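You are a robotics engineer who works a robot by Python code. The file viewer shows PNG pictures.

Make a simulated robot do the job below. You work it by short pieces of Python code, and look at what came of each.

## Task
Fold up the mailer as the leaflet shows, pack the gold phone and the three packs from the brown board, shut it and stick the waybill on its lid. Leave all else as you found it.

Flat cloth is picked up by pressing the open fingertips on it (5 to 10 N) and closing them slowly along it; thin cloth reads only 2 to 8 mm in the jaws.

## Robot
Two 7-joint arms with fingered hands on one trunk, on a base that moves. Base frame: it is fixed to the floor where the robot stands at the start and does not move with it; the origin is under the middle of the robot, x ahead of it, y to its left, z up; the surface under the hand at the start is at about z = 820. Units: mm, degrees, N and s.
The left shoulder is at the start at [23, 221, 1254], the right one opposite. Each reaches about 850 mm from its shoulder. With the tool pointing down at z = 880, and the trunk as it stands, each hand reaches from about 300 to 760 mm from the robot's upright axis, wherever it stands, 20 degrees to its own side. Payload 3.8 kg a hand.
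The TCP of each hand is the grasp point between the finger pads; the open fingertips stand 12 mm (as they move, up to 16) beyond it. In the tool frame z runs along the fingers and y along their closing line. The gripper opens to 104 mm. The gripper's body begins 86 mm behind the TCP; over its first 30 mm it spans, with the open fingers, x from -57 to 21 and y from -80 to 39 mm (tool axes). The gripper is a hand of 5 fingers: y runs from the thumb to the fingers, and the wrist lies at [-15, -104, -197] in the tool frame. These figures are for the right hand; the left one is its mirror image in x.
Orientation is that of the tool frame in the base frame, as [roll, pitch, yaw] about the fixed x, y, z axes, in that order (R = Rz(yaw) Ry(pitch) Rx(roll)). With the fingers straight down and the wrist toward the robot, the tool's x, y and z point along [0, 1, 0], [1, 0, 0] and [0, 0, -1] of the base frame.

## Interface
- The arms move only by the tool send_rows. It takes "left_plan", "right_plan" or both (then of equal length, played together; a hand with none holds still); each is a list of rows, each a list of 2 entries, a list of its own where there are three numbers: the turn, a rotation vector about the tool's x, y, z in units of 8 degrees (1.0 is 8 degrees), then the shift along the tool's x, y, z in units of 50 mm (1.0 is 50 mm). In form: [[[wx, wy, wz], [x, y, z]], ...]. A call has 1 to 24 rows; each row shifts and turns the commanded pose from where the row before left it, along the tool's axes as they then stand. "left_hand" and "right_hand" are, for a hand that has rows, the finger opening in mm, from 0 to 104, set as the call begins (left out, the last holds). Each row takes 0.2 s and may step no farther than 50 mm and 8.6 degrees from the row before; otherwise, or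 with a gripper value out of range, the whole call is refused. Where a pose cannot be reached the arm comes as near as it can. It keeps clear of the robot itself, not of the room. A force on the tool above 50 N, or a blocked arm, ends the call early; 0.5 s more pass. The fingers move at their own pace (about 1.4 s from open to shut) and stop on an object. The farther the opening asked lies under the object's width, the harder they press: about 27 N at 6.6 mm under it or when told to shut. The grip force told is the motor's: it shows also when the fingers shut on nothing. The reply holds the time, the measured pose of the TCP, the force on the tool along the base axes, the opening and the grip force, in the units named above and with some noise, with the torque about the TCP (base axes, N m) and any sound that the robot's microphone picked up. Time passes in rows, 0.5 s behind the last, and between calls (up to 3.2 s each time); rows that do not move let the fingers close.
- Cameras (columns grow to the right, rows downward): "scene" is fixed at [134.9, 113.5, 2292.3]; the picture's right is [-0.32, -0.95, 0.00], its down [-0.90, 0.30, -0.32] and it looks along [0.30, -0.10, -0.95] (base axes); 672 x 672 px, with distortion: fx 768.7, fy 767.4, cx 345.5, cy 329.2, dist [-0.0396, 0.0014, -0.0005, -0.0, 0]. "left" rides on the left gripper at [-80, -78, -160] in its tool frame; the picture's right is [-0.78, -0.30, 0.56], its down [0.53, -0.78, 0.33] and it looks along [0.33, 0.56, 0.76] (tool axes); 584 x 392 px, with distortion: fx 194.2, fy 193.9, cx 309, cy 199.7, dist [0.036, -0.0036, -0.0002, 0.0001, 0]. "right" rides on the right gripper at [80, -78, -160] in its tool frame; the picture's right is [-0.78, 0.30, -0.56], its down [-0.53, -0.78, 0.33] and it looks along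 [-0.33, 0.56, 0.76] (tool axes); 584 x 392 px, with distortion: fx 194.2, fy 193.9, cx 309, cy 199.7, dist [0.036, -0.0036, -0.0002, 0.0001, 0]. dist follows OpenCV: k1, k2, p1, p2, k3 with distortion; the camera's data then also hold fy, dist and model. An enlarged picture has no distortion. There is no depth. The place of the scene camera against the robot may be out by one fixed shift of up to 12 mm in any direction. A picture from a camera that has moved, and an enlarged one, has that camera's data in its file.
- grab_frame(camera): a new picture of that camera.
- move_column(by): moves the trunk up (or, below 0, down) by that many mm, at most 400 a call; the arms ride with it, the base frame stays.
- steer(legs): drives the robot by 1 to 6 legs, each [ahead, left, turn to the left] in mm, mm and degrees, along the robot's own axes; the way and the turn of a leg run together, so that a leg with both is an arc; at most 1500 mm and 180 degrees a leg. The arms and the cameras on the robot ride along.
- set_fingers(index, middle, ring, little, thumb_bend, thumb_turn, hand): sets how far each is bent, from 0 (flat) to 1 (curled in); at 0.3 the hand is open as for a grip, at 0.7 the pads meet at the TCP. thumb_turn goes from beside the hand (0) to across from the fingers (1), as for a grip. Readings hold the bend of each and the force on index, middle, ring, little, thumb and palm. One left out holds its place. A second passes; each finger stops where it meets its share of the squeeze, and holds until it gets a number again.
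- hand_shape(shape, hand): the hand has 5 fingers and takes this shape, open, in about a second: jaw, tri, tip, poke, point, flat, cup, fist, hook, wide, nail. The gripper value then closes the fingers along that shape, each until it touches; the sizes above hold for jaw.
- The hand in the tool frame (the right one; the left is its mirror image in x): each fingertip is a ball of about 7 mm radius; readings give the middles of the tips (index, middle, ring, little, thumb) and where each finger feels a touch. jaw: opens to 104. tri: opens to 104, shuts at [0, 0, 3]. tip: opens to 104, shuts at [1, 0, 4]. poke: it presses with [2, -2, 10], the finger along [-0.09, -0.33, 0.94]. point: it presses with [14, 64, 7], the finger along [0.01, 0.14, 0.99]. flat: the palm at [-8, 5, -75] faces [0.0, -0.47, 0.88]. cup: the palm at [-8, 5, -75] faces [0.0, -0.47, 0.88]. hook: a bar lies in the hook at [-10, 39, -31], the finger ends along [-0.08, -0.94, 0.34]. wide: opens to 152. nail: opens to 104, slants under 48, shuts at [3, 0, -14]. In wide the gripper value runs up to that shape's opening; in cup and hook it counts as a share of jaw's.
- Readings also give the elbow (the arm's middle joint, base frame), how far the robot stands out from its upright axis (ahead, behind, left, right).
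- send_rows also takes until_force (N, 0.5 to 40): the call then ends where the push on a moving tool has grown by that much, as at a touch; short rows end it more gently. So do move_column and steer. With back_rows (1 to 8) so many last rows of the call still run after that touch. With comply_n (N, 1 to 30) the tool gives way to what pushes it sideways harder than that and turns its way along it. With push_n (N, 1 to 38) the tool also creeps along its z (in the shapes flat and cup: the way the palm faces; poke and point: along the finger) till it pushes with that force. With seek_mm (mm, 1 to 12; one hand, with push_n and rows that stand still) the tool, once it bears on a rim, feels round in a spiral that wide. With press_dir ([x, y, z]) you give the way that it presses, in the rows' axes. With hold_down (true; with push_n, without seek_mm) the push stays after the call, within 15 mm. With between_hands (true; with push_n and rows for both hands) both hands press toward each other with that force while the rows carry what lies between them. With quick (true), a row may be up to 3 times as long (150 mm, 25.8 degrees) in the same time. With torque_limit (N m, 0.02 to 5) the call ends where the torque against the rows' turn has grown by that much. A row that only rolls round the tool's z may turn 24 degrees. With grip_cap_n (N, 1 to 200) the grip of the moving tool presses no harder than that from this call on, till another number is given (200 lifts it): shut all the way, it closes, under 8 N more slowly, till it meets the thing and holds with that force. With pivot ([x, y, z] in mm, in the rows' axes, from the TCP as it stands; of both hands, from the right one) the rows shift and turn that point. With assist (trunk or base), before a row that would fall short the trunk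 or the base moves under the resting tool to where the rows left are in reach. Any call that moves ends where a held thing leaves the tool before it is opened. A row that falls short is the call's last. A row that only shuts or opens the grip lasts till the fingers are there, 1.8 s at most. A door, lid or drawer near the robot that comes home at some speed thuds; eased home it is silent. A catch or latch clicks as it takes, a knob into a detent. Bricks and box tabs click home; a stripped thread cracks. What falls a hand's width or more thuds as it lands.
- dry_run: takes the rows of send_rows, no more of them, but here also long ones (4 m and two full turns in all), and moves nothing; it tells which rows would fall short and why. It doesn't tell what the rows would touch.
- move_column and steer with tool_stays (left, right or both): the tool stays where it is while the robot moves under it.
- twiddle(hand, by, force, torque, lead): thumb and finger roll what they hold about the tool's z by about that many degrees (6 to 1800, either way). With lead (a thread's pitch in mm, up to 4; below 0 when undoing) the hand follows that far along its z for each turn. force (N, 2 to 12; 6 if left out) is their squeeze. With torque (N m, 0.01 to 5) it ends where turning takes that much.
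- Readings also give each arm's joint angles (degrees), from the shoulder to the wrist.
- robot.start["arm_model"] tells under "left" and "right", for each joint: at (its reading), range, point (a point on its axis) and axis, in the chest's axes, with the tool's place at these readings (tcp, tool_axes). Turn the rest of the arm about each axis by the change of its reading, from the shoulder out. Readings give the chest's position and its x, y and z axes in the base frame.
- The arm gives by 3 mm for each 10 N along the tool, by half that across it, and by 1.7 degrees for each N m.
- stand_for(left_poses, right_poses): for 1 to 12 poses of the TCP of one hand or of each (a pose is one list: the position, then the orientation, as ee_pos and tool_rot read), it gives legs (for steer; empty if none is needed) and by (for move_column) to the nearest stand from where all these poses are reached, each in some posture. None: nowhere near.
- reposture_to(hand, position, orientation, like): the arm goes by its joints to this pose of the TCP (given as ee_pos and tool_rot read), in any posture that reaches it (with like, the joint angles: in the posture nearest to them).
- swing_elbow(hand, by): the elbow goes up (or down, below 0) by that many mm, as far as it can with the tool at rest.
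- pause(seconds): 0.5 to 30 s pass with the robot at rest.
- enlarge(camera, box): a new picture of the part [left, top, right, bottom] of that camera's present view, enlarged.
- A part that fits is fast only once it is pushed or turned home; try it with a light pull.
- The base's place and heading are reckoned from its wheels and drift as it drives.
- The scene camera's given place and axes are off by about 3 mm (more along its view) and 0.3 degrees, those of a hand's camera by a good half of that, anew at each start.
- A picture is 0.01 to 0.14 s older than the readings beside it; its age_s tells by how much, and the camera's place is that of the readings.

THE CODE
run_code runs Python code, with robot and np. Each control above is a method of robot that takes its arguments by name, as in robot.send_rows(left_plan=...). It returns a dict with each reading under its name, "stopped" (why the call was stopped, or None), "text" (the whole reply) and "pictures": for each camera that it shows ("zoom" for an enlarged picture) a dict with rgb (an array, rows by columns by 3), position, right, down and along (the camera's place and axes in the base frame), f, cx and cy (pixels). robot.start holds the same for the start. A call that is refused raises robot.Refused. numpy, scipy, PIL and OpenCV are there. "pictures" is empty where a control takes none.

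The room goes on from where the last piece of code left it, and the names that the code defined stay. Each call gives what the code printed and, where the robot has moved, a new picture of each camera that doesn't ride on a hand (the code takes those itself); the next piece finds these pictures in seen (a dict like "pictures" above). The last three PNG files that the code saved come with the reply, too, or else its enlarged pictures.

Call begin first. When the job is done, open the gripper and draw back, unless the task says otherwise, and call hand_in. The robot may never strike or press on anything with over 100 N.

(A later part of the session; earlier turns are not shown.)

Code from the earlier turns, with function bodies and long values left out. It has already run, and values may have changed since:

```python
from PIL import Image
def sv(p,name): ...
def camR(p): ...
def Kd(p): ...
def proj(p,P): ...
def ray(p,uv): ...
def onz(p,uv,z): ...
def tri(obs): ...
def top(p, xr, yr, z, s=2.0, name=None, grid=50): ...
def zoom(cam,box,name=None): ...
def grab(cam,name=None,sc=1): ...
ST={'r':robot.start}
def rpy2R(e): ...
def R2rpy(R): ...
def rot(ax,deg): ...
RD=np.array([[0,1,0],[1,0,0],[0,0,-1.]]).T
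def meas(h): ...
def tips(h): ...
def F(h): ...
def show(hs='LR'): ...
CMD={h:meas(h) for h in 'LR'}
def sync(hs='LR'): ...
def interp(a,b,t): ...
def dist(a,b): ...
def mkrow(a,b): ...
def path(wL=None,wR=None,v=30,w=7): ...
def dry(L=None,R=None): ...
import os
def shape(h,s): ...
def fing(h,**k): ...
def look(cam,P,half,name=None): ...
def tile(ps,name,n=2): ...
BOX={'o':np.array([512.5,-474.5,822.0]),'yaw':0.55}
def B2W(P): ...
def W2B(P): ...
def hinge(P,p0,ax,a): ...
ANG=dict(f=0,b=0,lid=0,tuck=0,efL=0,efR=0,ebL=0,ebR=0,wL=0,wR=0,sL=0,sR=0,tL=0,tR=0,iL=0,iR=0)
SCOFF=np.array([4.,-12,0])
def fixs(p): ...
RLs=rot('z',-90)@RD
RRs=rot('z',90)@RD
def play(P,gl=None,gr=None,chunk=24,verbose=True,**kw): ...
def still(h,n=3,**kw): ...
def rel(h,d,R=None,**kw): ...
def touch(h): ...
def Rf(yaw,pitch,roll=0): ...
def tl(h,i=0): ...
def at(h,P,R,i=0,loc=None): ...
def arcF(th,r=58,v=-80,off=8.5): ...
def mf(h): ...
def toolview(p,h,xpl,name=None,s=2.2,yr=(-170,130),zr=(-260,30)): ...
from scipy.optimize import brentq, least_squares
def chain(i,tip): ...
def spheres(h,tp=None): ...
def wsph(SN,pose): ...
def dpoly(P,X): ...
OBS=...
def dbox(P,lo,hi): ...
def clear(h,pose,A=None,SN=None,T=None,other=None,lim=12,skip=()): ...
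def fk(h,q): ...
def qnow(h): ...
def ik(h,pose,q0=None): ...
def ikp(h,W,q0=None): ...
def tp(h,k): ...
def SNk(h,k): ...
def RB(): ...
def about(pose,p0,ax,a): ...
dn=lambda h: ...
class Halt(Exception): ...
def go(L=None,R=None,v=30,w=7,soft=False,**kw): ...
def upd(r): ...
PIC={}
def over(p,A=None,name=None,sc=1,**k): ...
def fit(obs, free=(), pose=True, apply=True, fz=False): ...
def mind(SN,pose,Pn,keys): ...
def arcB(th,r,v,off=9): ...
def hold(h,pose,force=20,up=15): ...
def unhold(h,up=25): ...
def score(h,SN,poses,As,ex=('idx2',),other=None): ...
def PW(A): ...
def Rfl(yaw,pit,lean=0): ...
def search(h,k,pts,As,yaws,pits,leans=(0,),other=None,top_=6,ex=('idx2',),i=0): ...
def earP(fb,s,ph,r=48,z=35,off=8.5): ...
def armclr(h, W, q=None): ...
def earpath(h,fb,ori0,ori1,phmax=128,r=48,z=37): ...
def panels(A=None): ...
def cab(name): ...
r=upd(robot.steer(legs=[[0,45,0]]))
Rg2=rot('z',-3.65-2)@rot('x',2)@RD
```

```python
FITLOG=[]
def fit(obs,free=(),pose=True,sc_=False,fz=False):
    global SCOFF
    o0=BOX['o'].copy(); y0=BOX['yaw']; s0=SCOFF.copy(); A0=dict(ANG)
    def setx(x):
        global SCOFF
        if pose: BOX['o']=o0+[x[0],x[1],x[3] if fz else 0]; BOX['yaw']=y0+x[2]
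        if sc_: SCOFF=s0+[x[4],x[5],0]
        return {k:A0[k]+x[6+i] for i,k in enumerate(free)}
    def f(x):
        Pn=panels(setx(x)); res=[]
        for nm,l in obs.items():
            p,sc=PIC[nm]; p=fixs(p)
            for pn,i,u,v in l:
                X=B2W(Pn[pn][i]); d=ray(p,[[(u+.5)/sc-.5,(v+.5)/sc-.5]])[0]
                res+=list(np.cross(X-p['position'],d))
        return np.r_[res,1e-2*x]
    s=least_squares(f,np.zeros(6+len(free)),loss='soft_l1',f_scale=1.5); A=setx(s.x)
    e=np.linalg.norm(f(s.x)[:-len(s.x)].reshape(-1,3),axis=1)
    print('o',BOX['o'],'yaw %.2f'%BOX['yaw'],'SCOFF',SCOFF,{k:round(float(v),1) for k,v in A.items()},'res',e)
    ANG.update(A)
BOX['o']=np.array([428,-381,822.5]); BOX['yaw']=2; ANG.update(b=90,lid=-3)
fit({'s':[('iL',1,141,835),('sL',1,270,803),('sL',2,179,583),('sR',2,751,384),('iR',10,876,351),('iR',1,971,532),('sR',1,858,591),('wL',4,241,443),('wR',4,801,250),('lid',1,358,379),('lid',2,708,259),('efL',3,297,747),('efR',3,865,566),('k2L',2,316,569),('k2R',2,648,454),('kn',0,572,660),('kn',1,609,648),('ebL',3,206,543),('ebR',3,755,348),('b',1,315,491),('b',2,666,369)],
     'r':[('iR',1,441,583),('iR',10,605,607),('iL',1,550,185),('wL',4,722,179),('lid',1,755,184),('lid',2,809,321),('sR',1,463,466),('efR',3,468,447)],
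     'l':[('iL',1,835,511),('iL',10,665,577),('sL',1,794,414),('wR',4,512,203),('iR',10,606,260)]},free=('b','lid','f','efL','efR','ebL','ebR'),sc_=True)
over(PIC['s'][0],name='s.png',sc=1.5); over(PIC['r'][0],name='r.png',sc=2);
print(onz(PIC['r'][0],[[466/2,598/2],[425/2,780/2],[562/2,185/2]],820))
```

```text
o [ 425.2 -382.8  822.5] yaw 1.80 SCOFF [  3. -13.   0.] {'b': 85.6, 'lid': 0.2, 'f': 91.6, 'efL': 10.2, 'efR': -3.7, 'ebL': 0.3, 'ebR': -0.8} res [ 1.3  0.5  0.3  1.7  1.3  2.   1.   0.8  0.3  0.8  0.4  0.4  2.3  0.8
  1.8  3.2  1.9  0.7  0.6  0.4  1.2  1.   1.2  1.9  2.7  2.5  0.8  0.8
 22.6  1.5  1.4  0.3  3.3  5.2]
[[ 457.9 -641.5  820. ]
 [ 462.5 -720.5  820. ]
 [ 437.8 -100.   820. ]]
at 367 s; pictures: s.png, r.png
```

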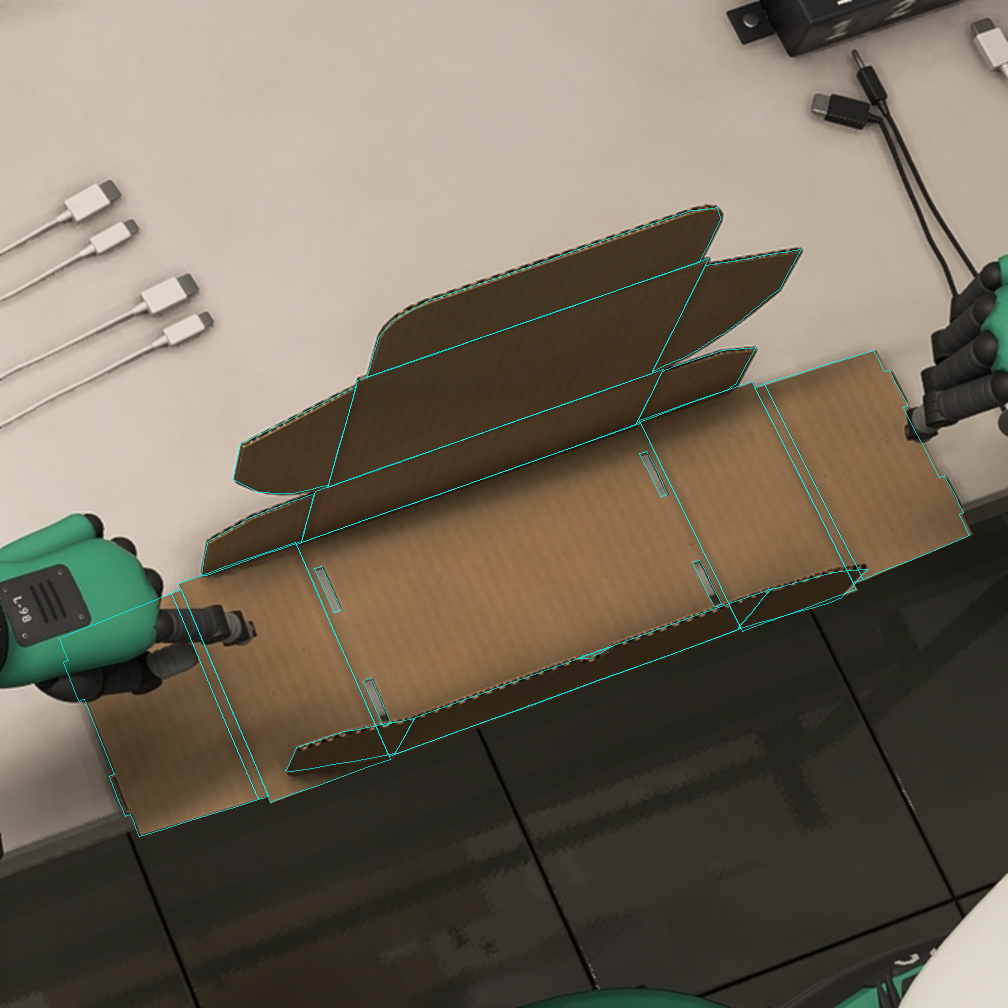

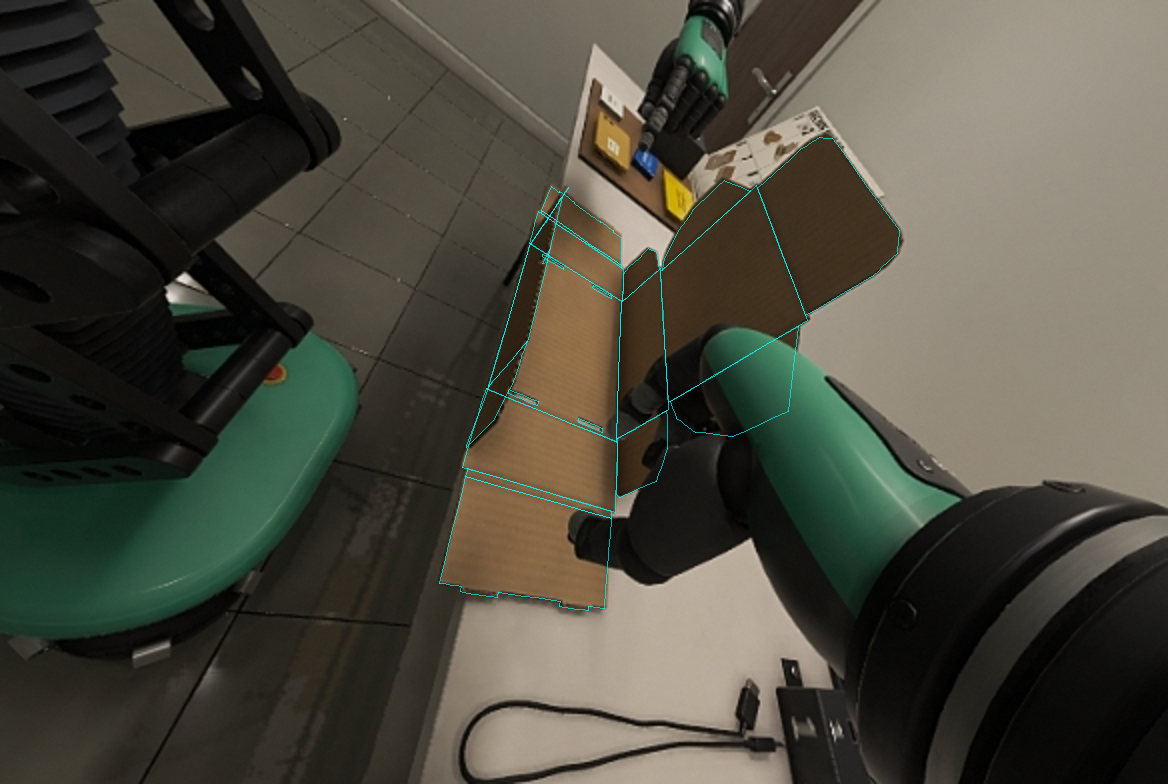

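```python
OBS['table']=([442,-1200,780],[960,600,819.5]); OBS['board']=([440,10,820],[745,400,850]); OBS['printer']=([570,255,820],[730,400,930])
SNj=SNk('R','jaw104')
for u,lean in ((42,18),(42,21),(42,24),(38,18),(38,21)):
    hR=(B2W([u,-15,12]),RB()@rot('y',-lean)@RRs); print(u,lean,clear('R',hR,dict(f=86),SNj,lim=10,skip=('table',)))
for u,lean in ((76,0),(80,0),(84,0),(84,3),(76,-3)):
    hR=(B2W([u,-15,12]),RB()@rot('y',-lean)@RRs); print(u,lean,clear('R',hR,dict(b=86),SNj,lim=14,skip=('table',)))
ikp('R',[(B2W([42,-15,12]),RB()@rot('y',-22)@RRs),(B2W([82,-15,12]),RB()@RRs)])
pre,sweep,back,out=earpath('L','f',(-84,38,12),(-90,38,5)); ikp('L',[pre[0],pre[1],sweep[-1]])
pre,sweep,back,out=earpath('L','b',(-102,38,0),(-78,38,0)); ikp('L',[pre[0],pre[1],sweep[-1]])
print(ST['r']['chest position'])
```

```text
42 18 base:-0.4(idx2) f:7.7(thb0)
42 21 base:-0.6(idx2) f:3.9(thb0)
42 24 base:-0.9(idx2) f:0.2(thb0)
38 18 base:-0.4(idx2) f:4.1(thb0)
38 21 base:-0.6(idx2) f:0.3(thb0)
76 0 base:-0.6(mid2) b:7.7(lit0) lid:7.9(lit0)
80 0 base:-0.6(mid2) b:3.8(lit0) lid:3.9(lit0) wR:11.4(wrist)
84 0 base:-0.6(mid2) b:-0.2(lit0) lid:-0.1(lit0) wR:7.4(wrist) tuck:10.6(wrist)
84 3 base:-0.0(mid2) b:1.2(lit2) lid:3.1(lit0)
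76 -3 base:-1.2(mid2) lid:3.7(lit0) b:4.7(lit0) wR:6.0(wrist) tuck:9.6(wrist)
   q [25, 41, -53, 119, 47, -54, -43] err 0.0 elbow [ 221. -772. 1012.]
   q [37, 29, -49, 96, 70, -72, -49] err 0.0 elbow [ 282. -719. 1012.]
   q [-23, 51, 3, 100, 130, -70, -116] err 0.0 elbow [  66.   74. 1048.]
   q [-17, 48, -4, 101, 125, -65, -114] err 0.0 elbow [  77.   60. 1029.]
   q [8, 38, -20, 88, 115, -71, -100] err 0.0 elbow [167.  17. 991.]
   q [60, 24, -43, 11, 117, -104, -123] err 13.8 elbow [ 362.  -55. 1090.]
   q [59, 20, -44, 11, 117, -102, -123] err 5.9 elbow [ 363.  -75. 1079.]
   q [52, 14, -44, 2, 132, -103, -125] err 81.6 elbow [ 350. -106. 1047.]
[81.2, -375.3, 1227.0]
at 367 s; pictures: none, as the robot has not moved
```

```python
r=upd(robot.move_column(by=-90,tool_stays='both')); print(r['stopped'],r['chest position'],r['stands out']); sync()
shape('R','jaw')
Rh=RB()@rot('y',-20)@RRs
hR=(B2W([44,-20,12]),Rh)
go(R=[(B2W([60,-200,130]),RB()@RRs),(B2W([62,-20,100]),RB()@rot('y',-5)@RRs),(B2W([56,-20,40]),RB()@rot('y',-14)@RRs)],v=20,gr=104)
hold('R',hR,18,up=10)
over(look('left',B2W([10,60,40]),130),dict(f=88),name='l.png',sc=2); over(zoom('scene',[420,270,620,430]),dict(f=88),name='s.png',sc=1.5);
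```

```text
None [106.9, -375.4, 1138.0] [462.0, 363.0, 577.0, 580.0]
  >> stopped in row 6 (right hand): the force on the tool changed by as much as was asked; the commanded pose now lies on the row's line, as far along as the tool got
R p [ 469.3 -399.3  831.8] rpy [ 178.5   20.  -178.5] F [ 0.   1.9 16.2] gap 97.6 ff [11.6, 0.0, 0.0, 0.1, 5.0, 0.1] q [44, 49, -56, 132, 57, -59, -30]
[[ 40.5  38.5   6. ]
 [ 55.1  41.1  10.2]
 [ 44.4 -78.6   6.8]]
at 379 s; pictures: scene, l.png, s.png
```

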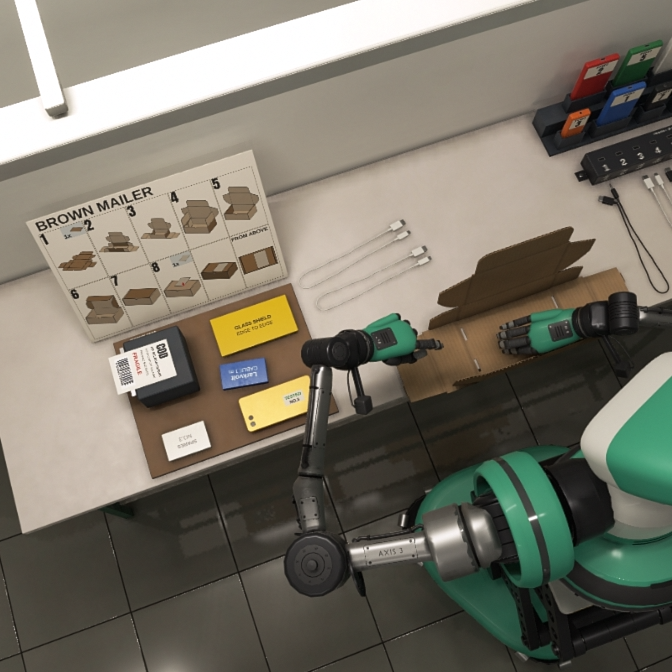

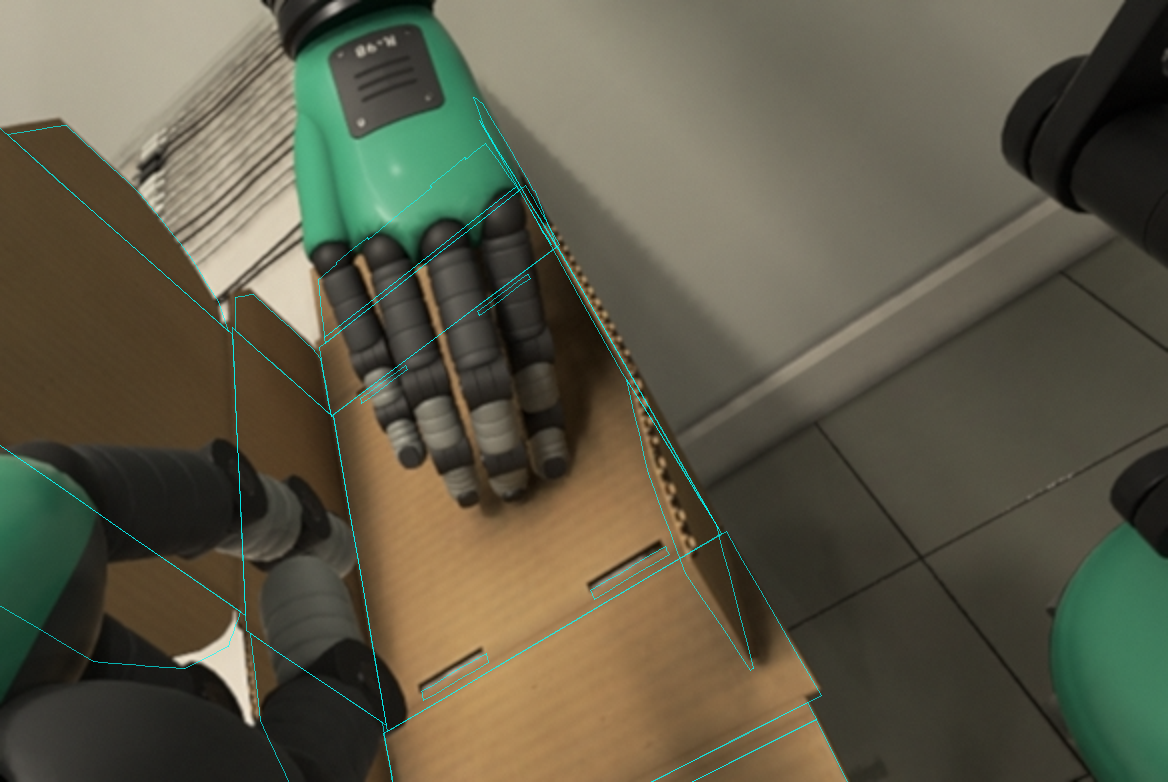

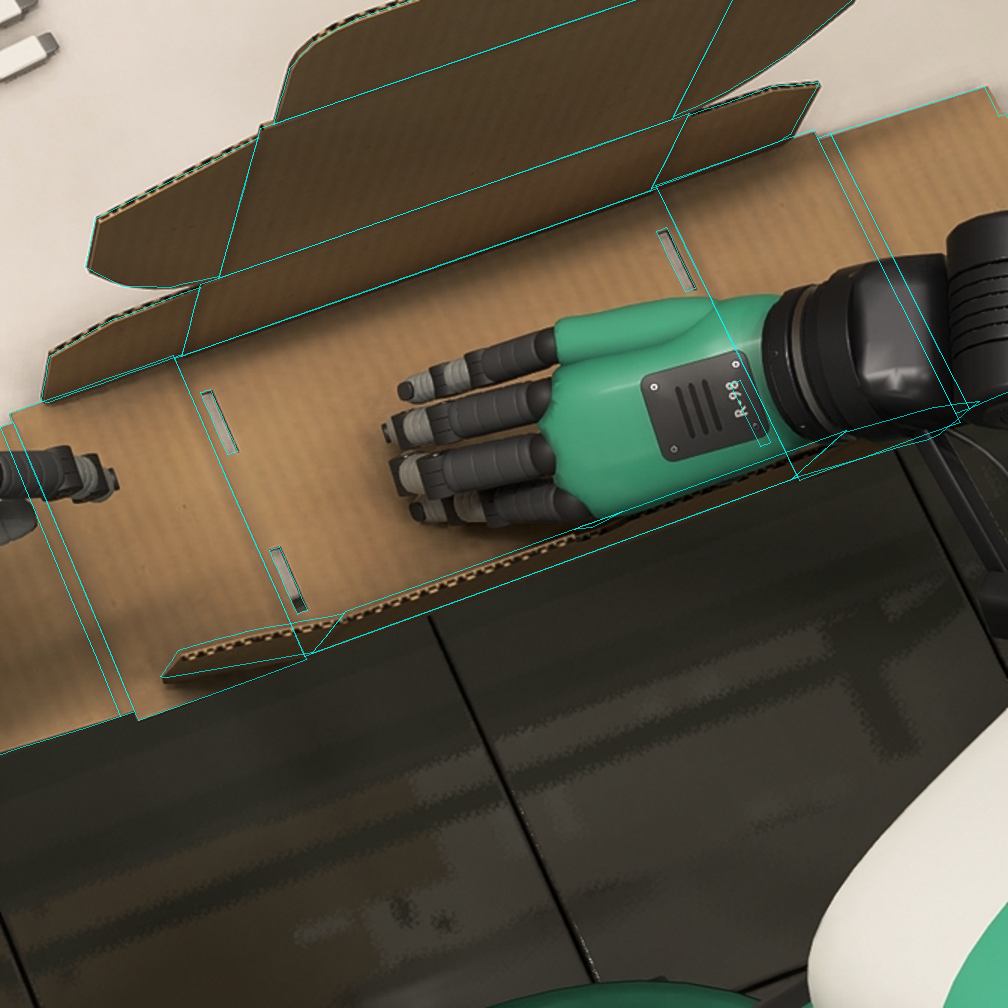

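```python
ANG['f']=86
pre,sweep,back,out=earpath('L','f',(-84,38,12),(-90,38,5))
print(armclr('L',pre+sweep[::3]))
go(L=[(pre[0][0]+[0,0,50],pre[0][1])]+pre,v=15)
r=go(L=sweep[:6],v=5,until_force=5); still('L',3); print(mf('L'),touch('L'),ST['r']['left_finger forces'])
over(zoom('scene',[420,270,620,430]),dict(efL=60),name='s.png',sc=1.5);
```

```text
[86, 71, 71, 77, 51, 50]
[-0.3  0.8 -0.2] [[-11.0, 68.8, 5.5], None, None, None, None] [0.9, 0.0, 0.0, 0.0, 0.0, 0.0]
at 390 s; pictures: scene, s.png
```

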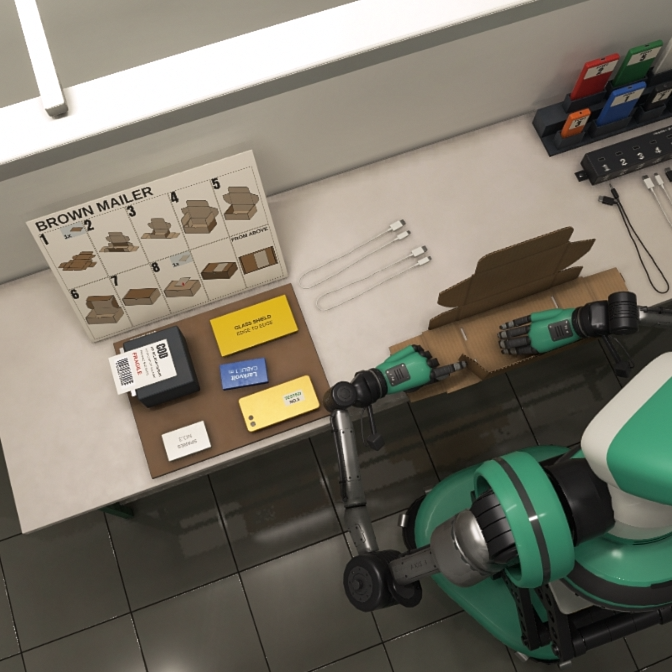

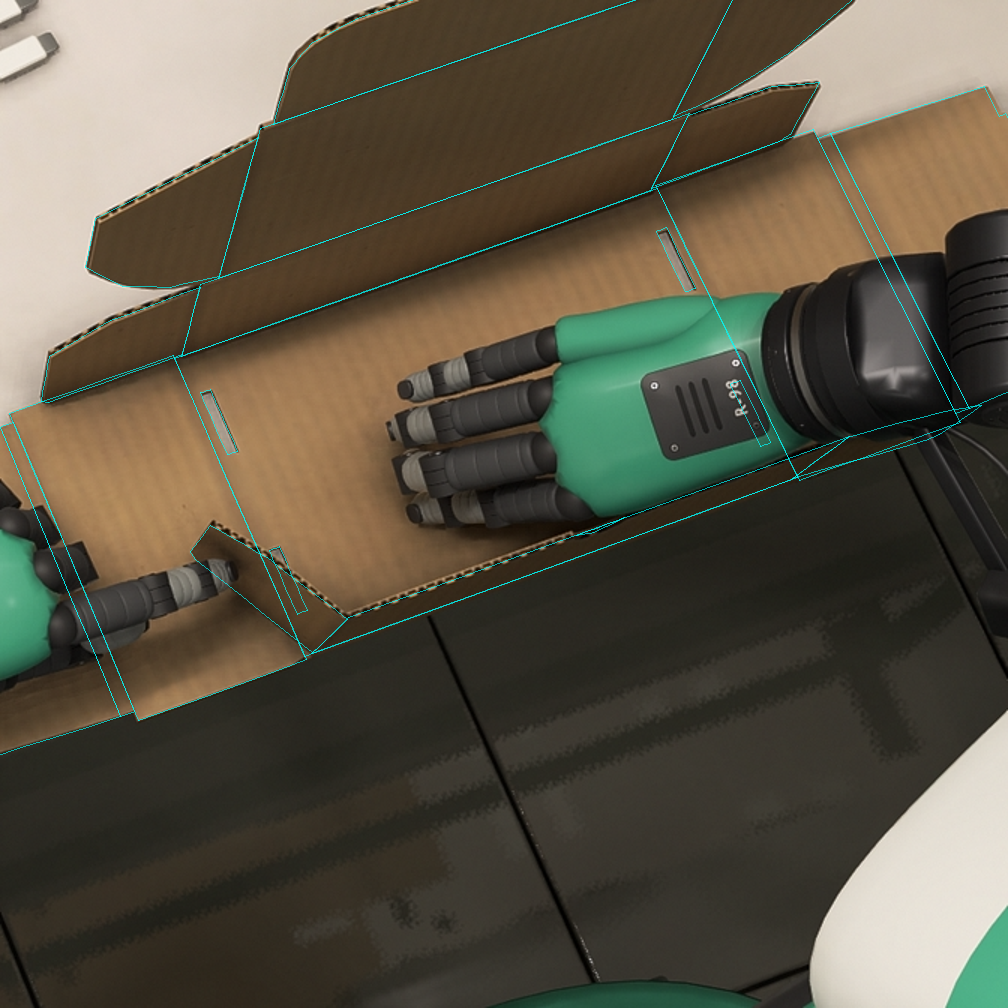

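```python
r=go(L=sweep[6:],v=5,until_force=5); still('L',3); print(mf('L'),touch('L'),ST['r']['left_finger forces'])
a=over(zoom('scene',[420,270,620,430]),dict(efL=128))
go(L=back+out,v=10)
b=over(zoom('scene',[420,270,620,430]),dict(efL=92)); tile([a,b],'s.png')
```

```text
[ 0.4  0.8 -0.3] [[-19.7, 67.7, 5.2], None, None, None, None] [1.0, 0.1, 0.0, 0.1, 0.1, 0.0]
at 400 s; pictures: scene, s.png
```

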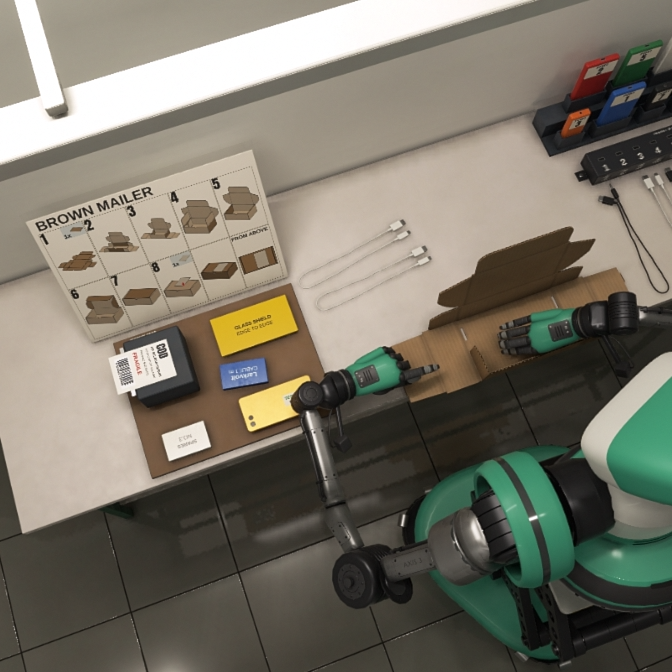

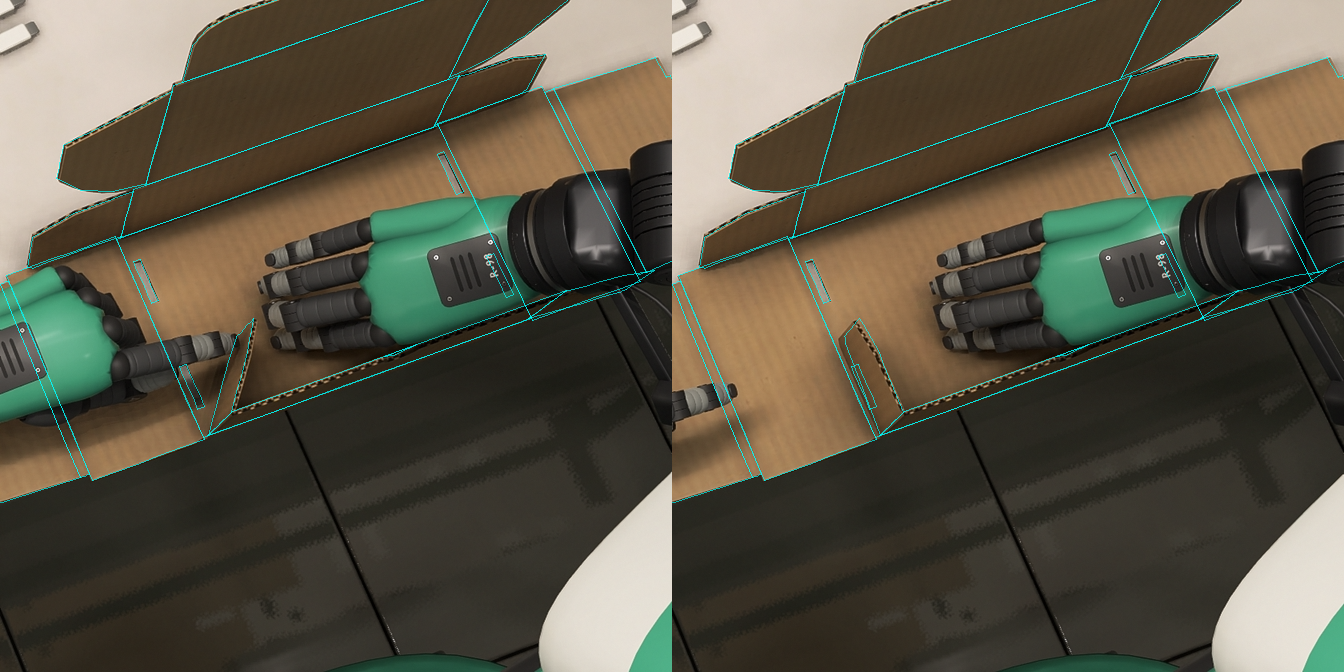

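```python
ANG['efL']=93
unhold('R',20)
hR=(B2W([81,-22,12]),RB()@RRs)
go(R=(B2W([62,-22,30]),RB()@rot('y',-8)@RRs),v=10)
hold('R',hR,18,up=10)
pre,sweep,back,out=earpath('L','b',(-102,38,0),(-80,38,0),z=35)
W0=[(CMD['L'][0]+[0,40,20],CMD['L'][1]),(pre[0][0]+[0,15,10],pre[0][1])]
for w_ in [interp(W0[0],W0[1],t) for t in (0.3,0.6,0.8,1)]+pre: print(clear('L',w_,lim=15))
print(armclr('L',pre+sweep[::3])); print(dry(L=W0+pre+sweep))
over(zoom('scene',[420,230,620,430]),name='s.png',sc=1.5);
```

```text
>> stopped in row 6 (right hand): the force on the tool changed by as much as was asked; the commanded pose now lies on the row's line, as far along as the tool got
R p [ 507.  -403.3  832.4] rpy [ 178.1    0.3 -178.1] F [-1.6 -4.7 17.7] gap 97.4 ff [0.0, 16.0, 0.0, 0.1, 1.6, 0.1] q [52, 39, -53, 110, 81, -72, -38]
[[ 74.2  36.7   8.8]
 [ 92.4  35.7   7.3]
 [ 81.6 -83.3   7.2]]





ebL:6.3(idx2)
[60, 45, 45, 45, 45, 45]
every row is in reach
left fingertips at the last pose, as now bent (base frame): [[510.0, -297.0, 857.0], [516.0, -203.0, 859.0], [529.0, -195.0, 861.0], [541.0, -190.0, 865.0], [498.0, -257.0, 858.0]]
at 410 s; pictures: scene, s.png
```

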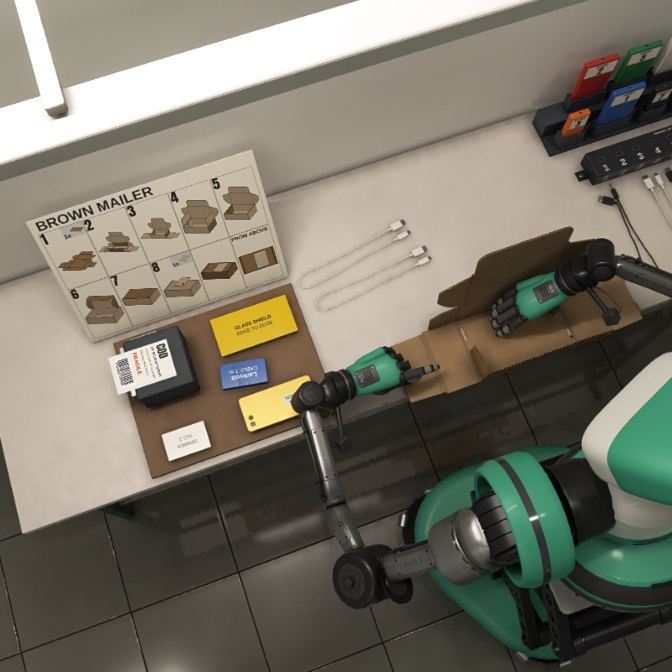

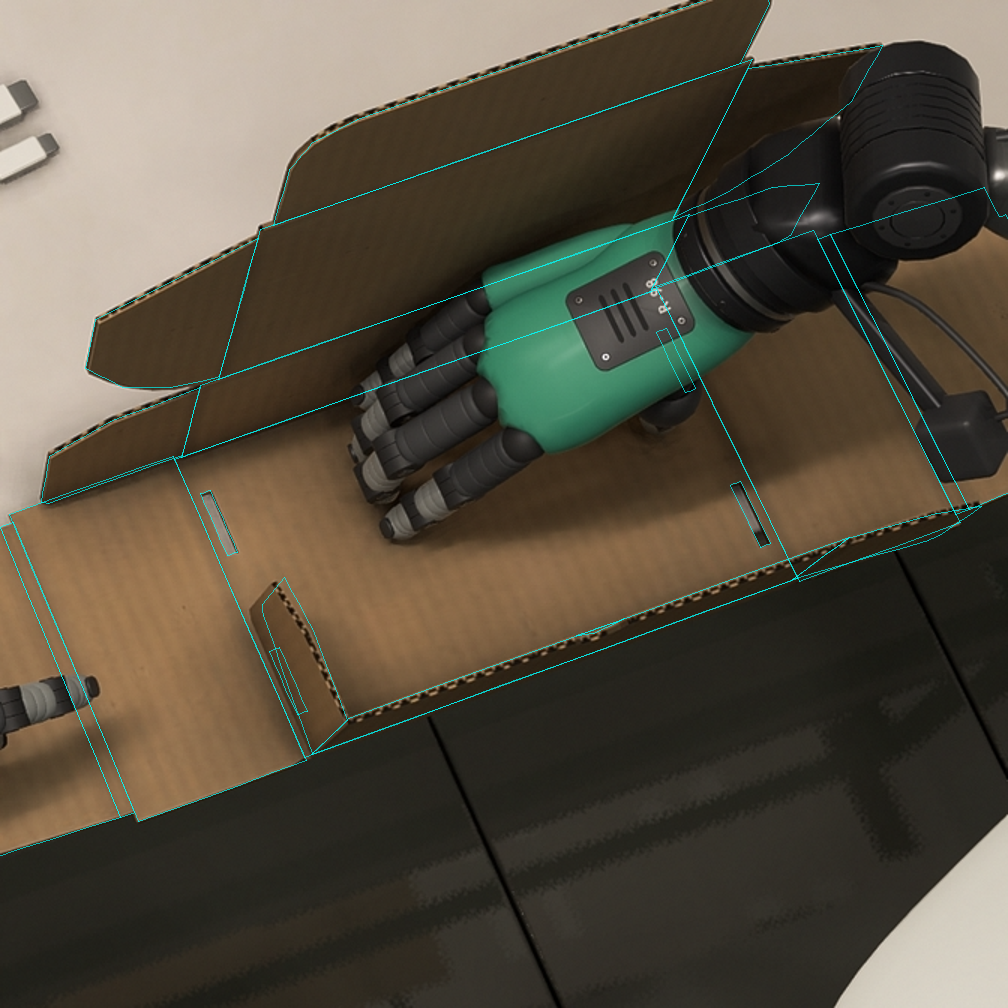

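```python
ANG['efL']=89
pre,sweep,back,out=earpath('L','b',(-102,38,0),(-80,38,0),z=33,phmax=132)
go(L=W0+pre,v=15)
r=go(L=sweep[:6],v=5,until_force=5); still('L',3); print(mf('L'),touch('L'),ST['r']['left_finger forces'])
a=over(zoom('scene',[420,250,620,430]),dict(ebL=60))
if not r['stopped']:
    r=go(L=sweep[6:],v=5,until_force=5); still('L',3); print(mf('L'),touch('L'),ST['r']['left_finger forces'])
b=over(zoom('scene',[420,250,620,430]),dict(ebL=132))
if not r['stopped']: go(L=back+out,v=10)
c=over(zoom('scene',[420,250,620,430]),dict(ebL=93)); tile([a,b,c],'s.png')
```

```text
[ 0.3  0.5 -0.1] [[-18.6, 68.7, 4.8], None, None, None, None] [0.8, 0.0, 0.0, 0.0, 0.0, 0.0]
[-0.5  0.5 -0.2] [[-10.0, 68.0, 4.8], None, None, None, None] [1.0, 0.0, 0.0, 0.0, 0.1, 0.1]
at 427 s; pictures: scene, s.png
```

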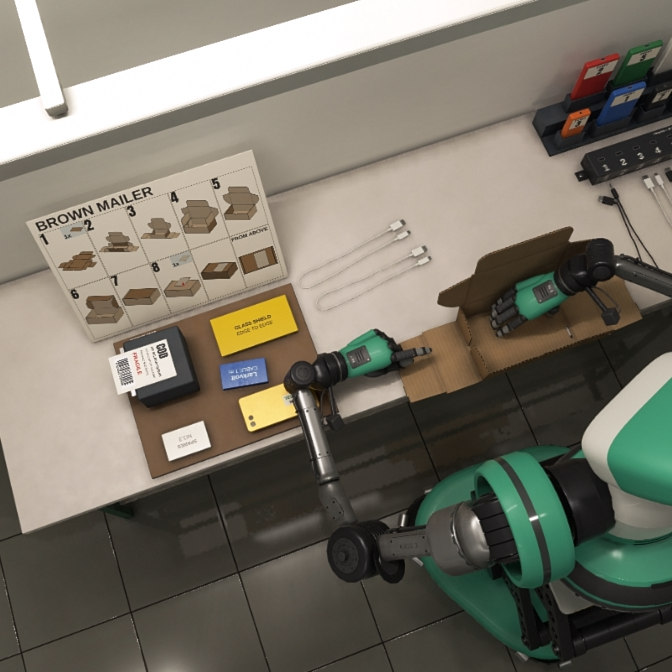

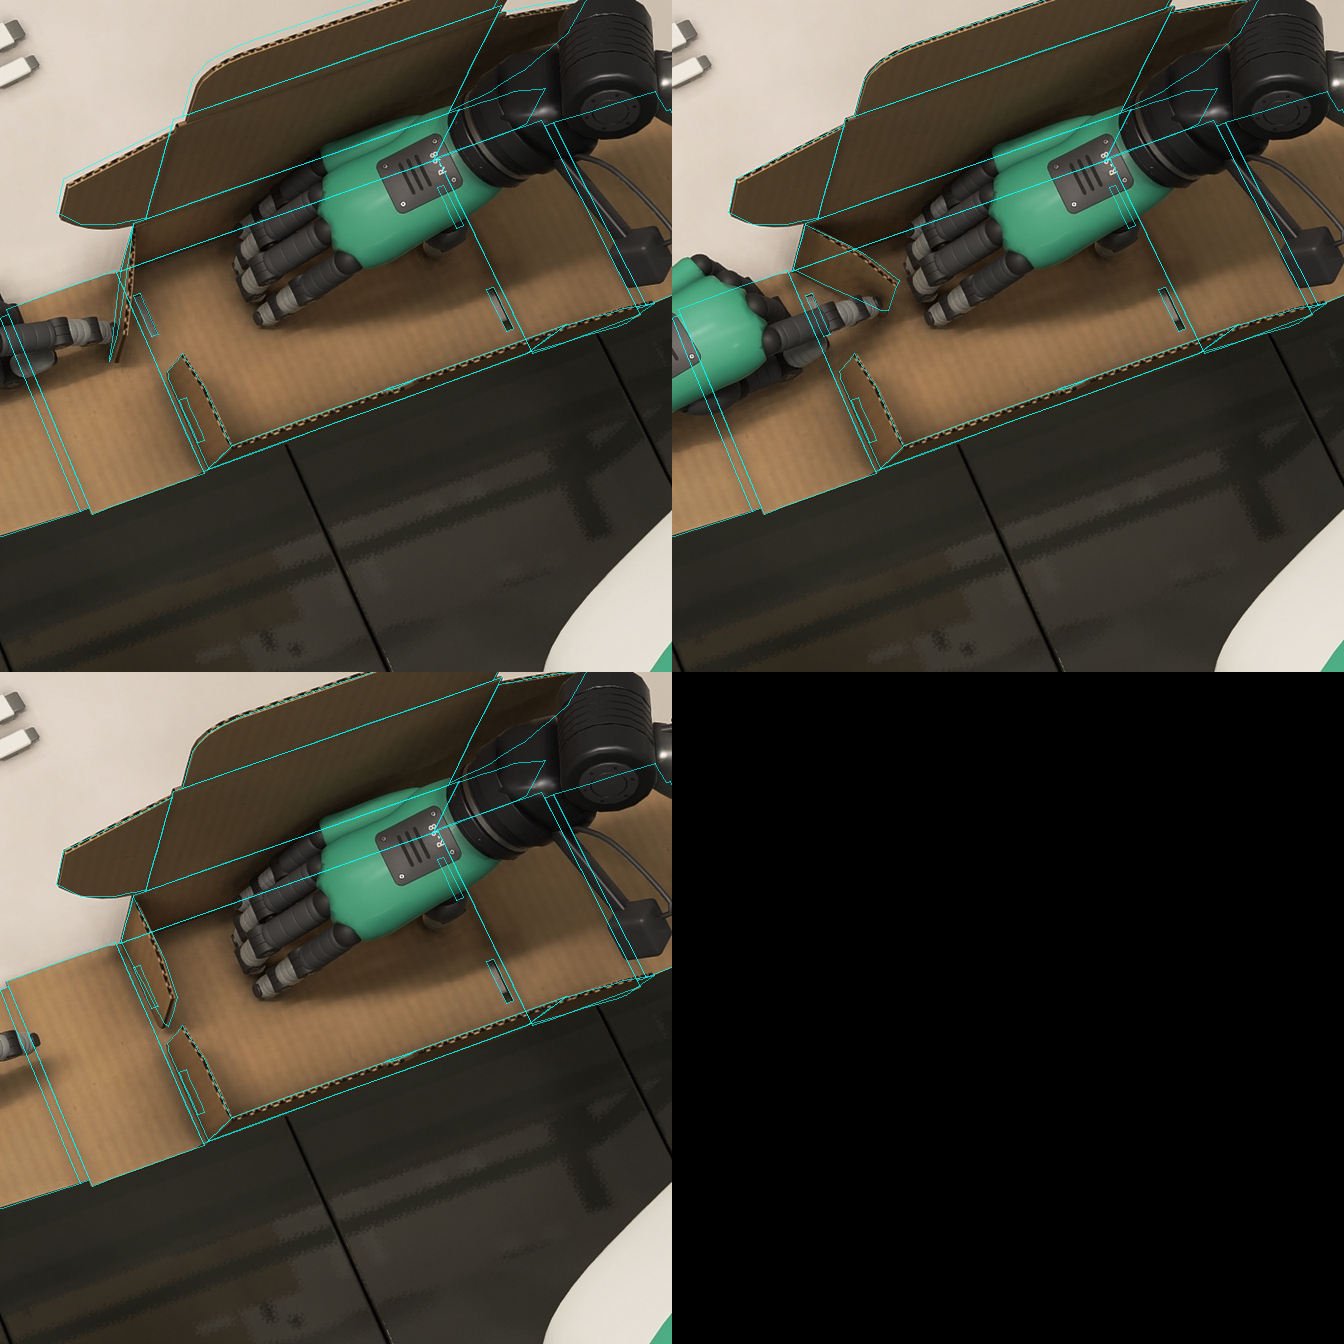

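```python
ANG['ebL']=92
unhold('R',20)
go(R=[(B2W([62,-22,45]),RB()@RRs),(B2W([55,-60,110]),RB()@RRs),(B2W([60,-230,120]),Rfl(90,15))],v=20)
shape('R','point')
rel('L',[0,0,80],v=20); shape('L','jaw')
SNjL=SNk('L','jaw104')
hL=(B2W([81,18,12]),RB()@RLs)
print(clear('L',hL,None,SNjL,lim=15))
go(L=[(B2W([58,150,130]),Rfl(-90,10)),(B2W([60,18,105]),RB()@RLs),(B2W([66,18,35]),RB()@RLs)],v=20,gl=104)
hold('L',hL,18,up=10)
pre,sweep,back,out=earpath('R','b',(-102,38,0),(-80,38,0),z=33,phmax=133)
W0=[(pre[0][0]+[-60,-30,60],pre[0][1]),(pre[0][0]+[0,-15,20],pre[0][1])]
for w_ in W0+pre+[sweep[-1]]: print(clear('R',w_,lim=15))
print(armclr('R',pre+sweep[::3])); print(dry(R=W0+pre+sweep))
over(zoom('scene',[440,230,672,430]),name='s.png',sc=1.5);
```

```text
base:-0.6(mid2) b:3.2(lit2) lid:3.4(lit0) table:3.4(mid2) wL:11.7(wrist)
  >> stopped in row 6 (left hand): the force on the tool changed by as much as was asked; the commanded pose now lies on the row's line, as far along as the tool got
L p [ 503.9 -361.2  832.9] rpy [178.1  -0.7   1.3] F [-1.1  4.7 19.1] gap 102.8 ff [0.0, 16.5, 0.0, 0.1, 2.7, 0.0] q [47, 36, -48, 112, 74, -75, -33]
[[ 72.4 -38.5   9.3]
 [ 89.6 -38.9   7.4]
 [ 79.5  79.3   7.2]]



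ebR:6.2(idx2)
ebR:-4.3(lit0) sR:12.0(thb1) tR:13.6(thb0)
[48, 43, 43, 43, 43, 43]
every row is in reach
right fingertips at the last pose, as now bent (base frame): [[521.0, -459.0, 854.0], [531.0, -551.0, 857.0], [546.0, -559.0, 860.0], [557.0, -563.0, 863.0], [511.0, -499.0, 856.0]]
at 447 s; pictures: scene, s.png
```

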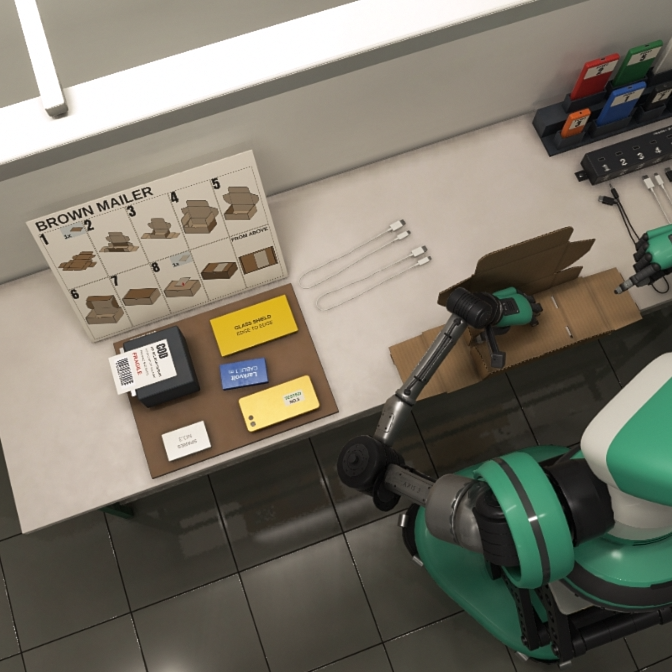

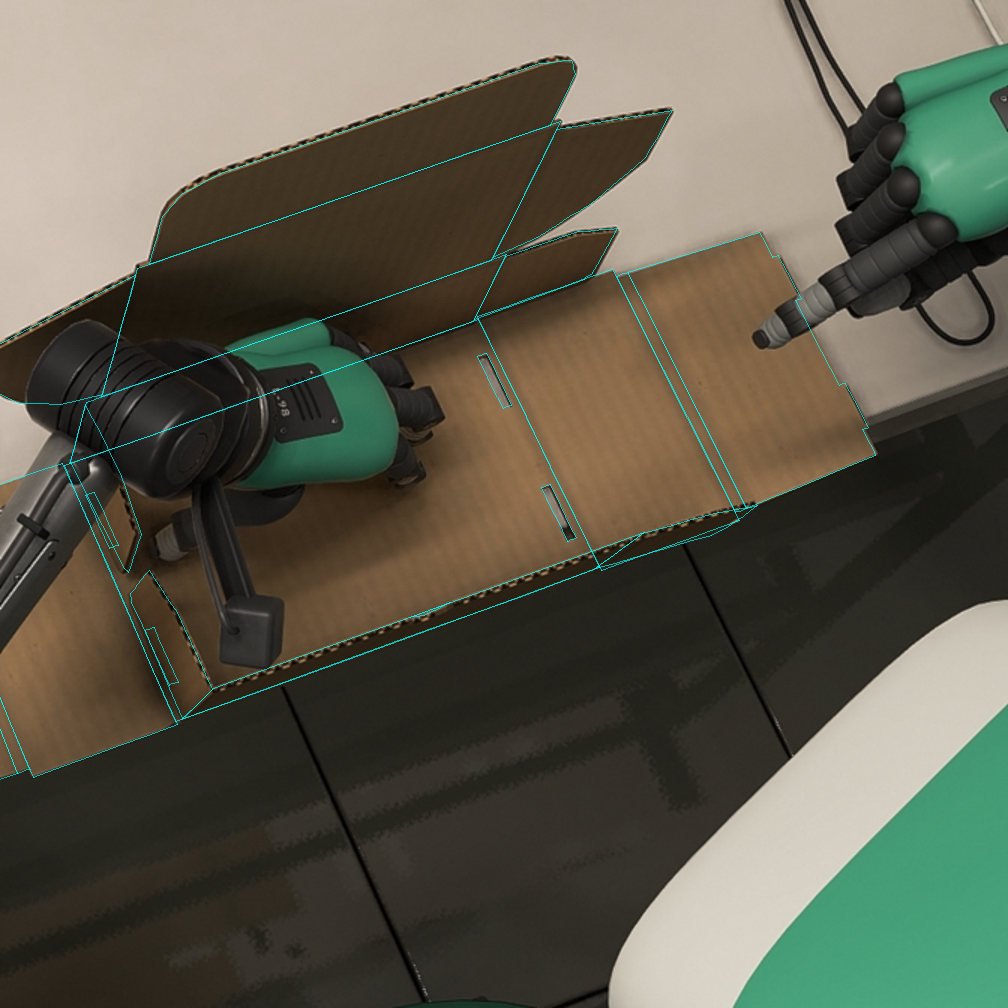

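```python
go(R=W0+pre,v=15)
r=go(R=sweep[:6],v=5,until_force=5); still('R',3); print(mf('R'),touch('R'),ST['r']['right_finger forces'])
if not r['stopped']:
    r=go(R=sweep[6:],v=5,until_force=5); still('R',3); print(mf('R'),touch('R'),ST['r']['right_finger forces'])
b=over(zoom('scene',[440,250,660,430]),dict(ebR=133))
if not r['stopped']: go(R=back+out,v=10)
c=over(zoom('scene',[440,250,660,430]),dict(ebR=93)); tile([b,c],'s.png')
```

```text
[ 0.8 -0.8 -0.1] [[19.0, 66.5, 7.0], None, None, None, None] [0.7, 0.0, 0.0, 0.0, 0.1, 0.0]
[-0.4 -1.1  0.3] [[10.6, 68.9, 5.1], None, None, None, None] [1.1, 0.0, 0.0, 0.0, 0.0, 0.0]
at 466 s; pictures: scene, s.png
```

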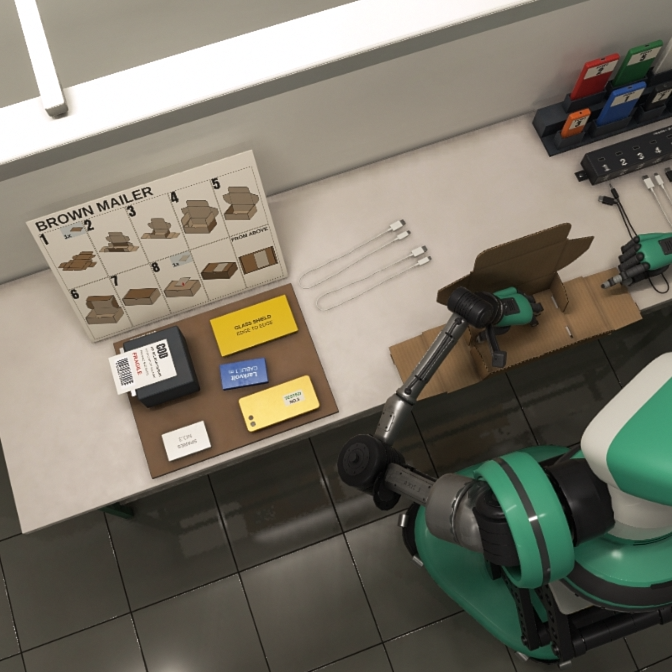

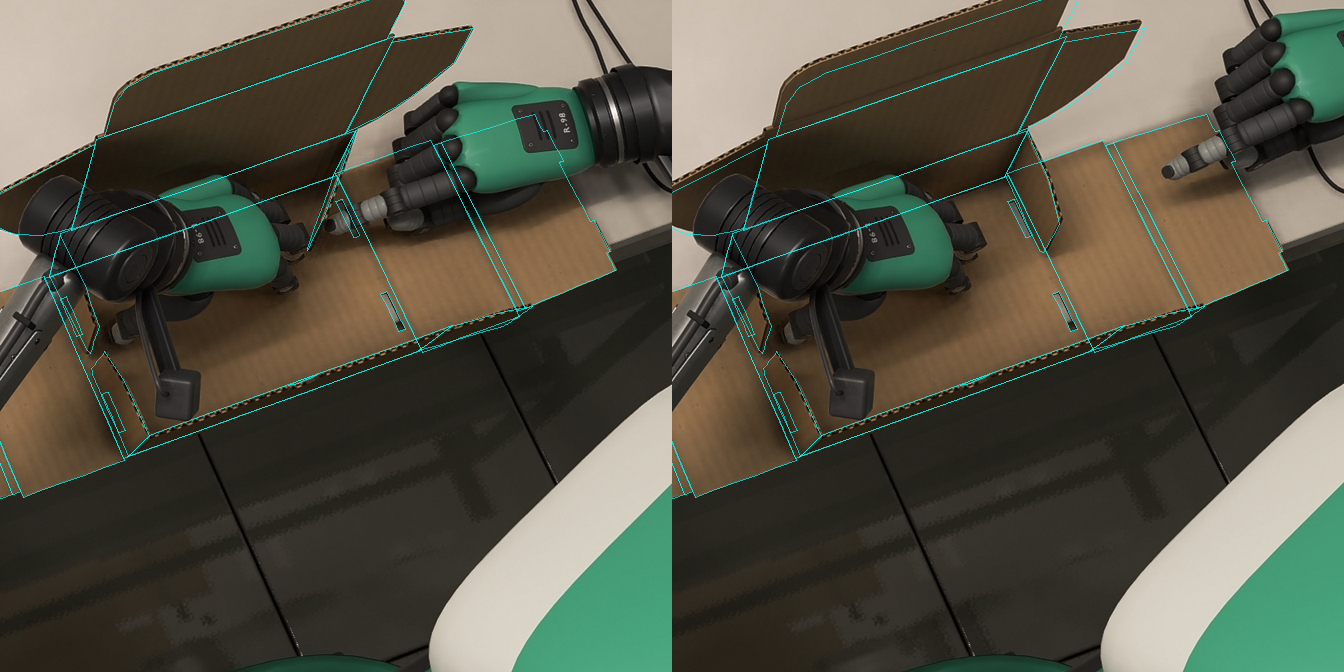

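```python
ANG.update(ebR=92,b=84)
unhold('L',20)
hL=(B2W([45,16,12]),RB()@rot('y',-19)@RLs)
go(L=(B2W([60,16,30]),RB()@rot('y',-10)@RLs),v=10)
hold('L',hL,18,up=10)
pre,sweep,back,out=earpath('R','f',(-84,38,12),(-90,38,5),phmax=133,z=35)
W0=[(CMD['R'][0]+[0,-25,25],CMD['R'][1]),(pre[0][0]+[0,-10,25],pre[0][1])]
for w_ in [interp(W0[0],W0[1],t) for t in (0.3,0.6,0.8,1)]+pre: print(clear('R',w_,lim=15))
print(armclr('R',pre+sweep[::3])); print(dry(R=W0+pre+sweep))
over(zoom('scene',[440,250,660,430]),name='s.png',sc=1.5);
```

```text
>> stopped in row 6 (left hand): the force on the tool changed by as much as was asked; the commanded pose now lies on the row's line, as far along as the tool got
L p [ 468.3 -366.6  831.1] rpy [179.  -19.6   2.5] F [ 0.9  2.  19.3] gap 94.1 ff [10.1, 0.0, 0.0, 0.0, 8.1, 0.1] q [39, 43, -53, 132, 49, -66, -26]
[[ 38.8 -44.7   5.8]
 [ 55.6 -43.2   9.9]
 [ 43.1  75.4   6.7]]





efR:5.3(idx2)
[72, 55, 52, 49, 48, 48]
every row is in reach
right fingertips at the last pose, as now bent (base frame): [[470.0, -460.0, 856.0], [495.0, -549.0, 860.0], [511.0, -555.0, 864.0], [523.0, -557.0, 868.0], [467.0, -502.0, 857.0]]
at 475 s; pictures: scene, s.png
```

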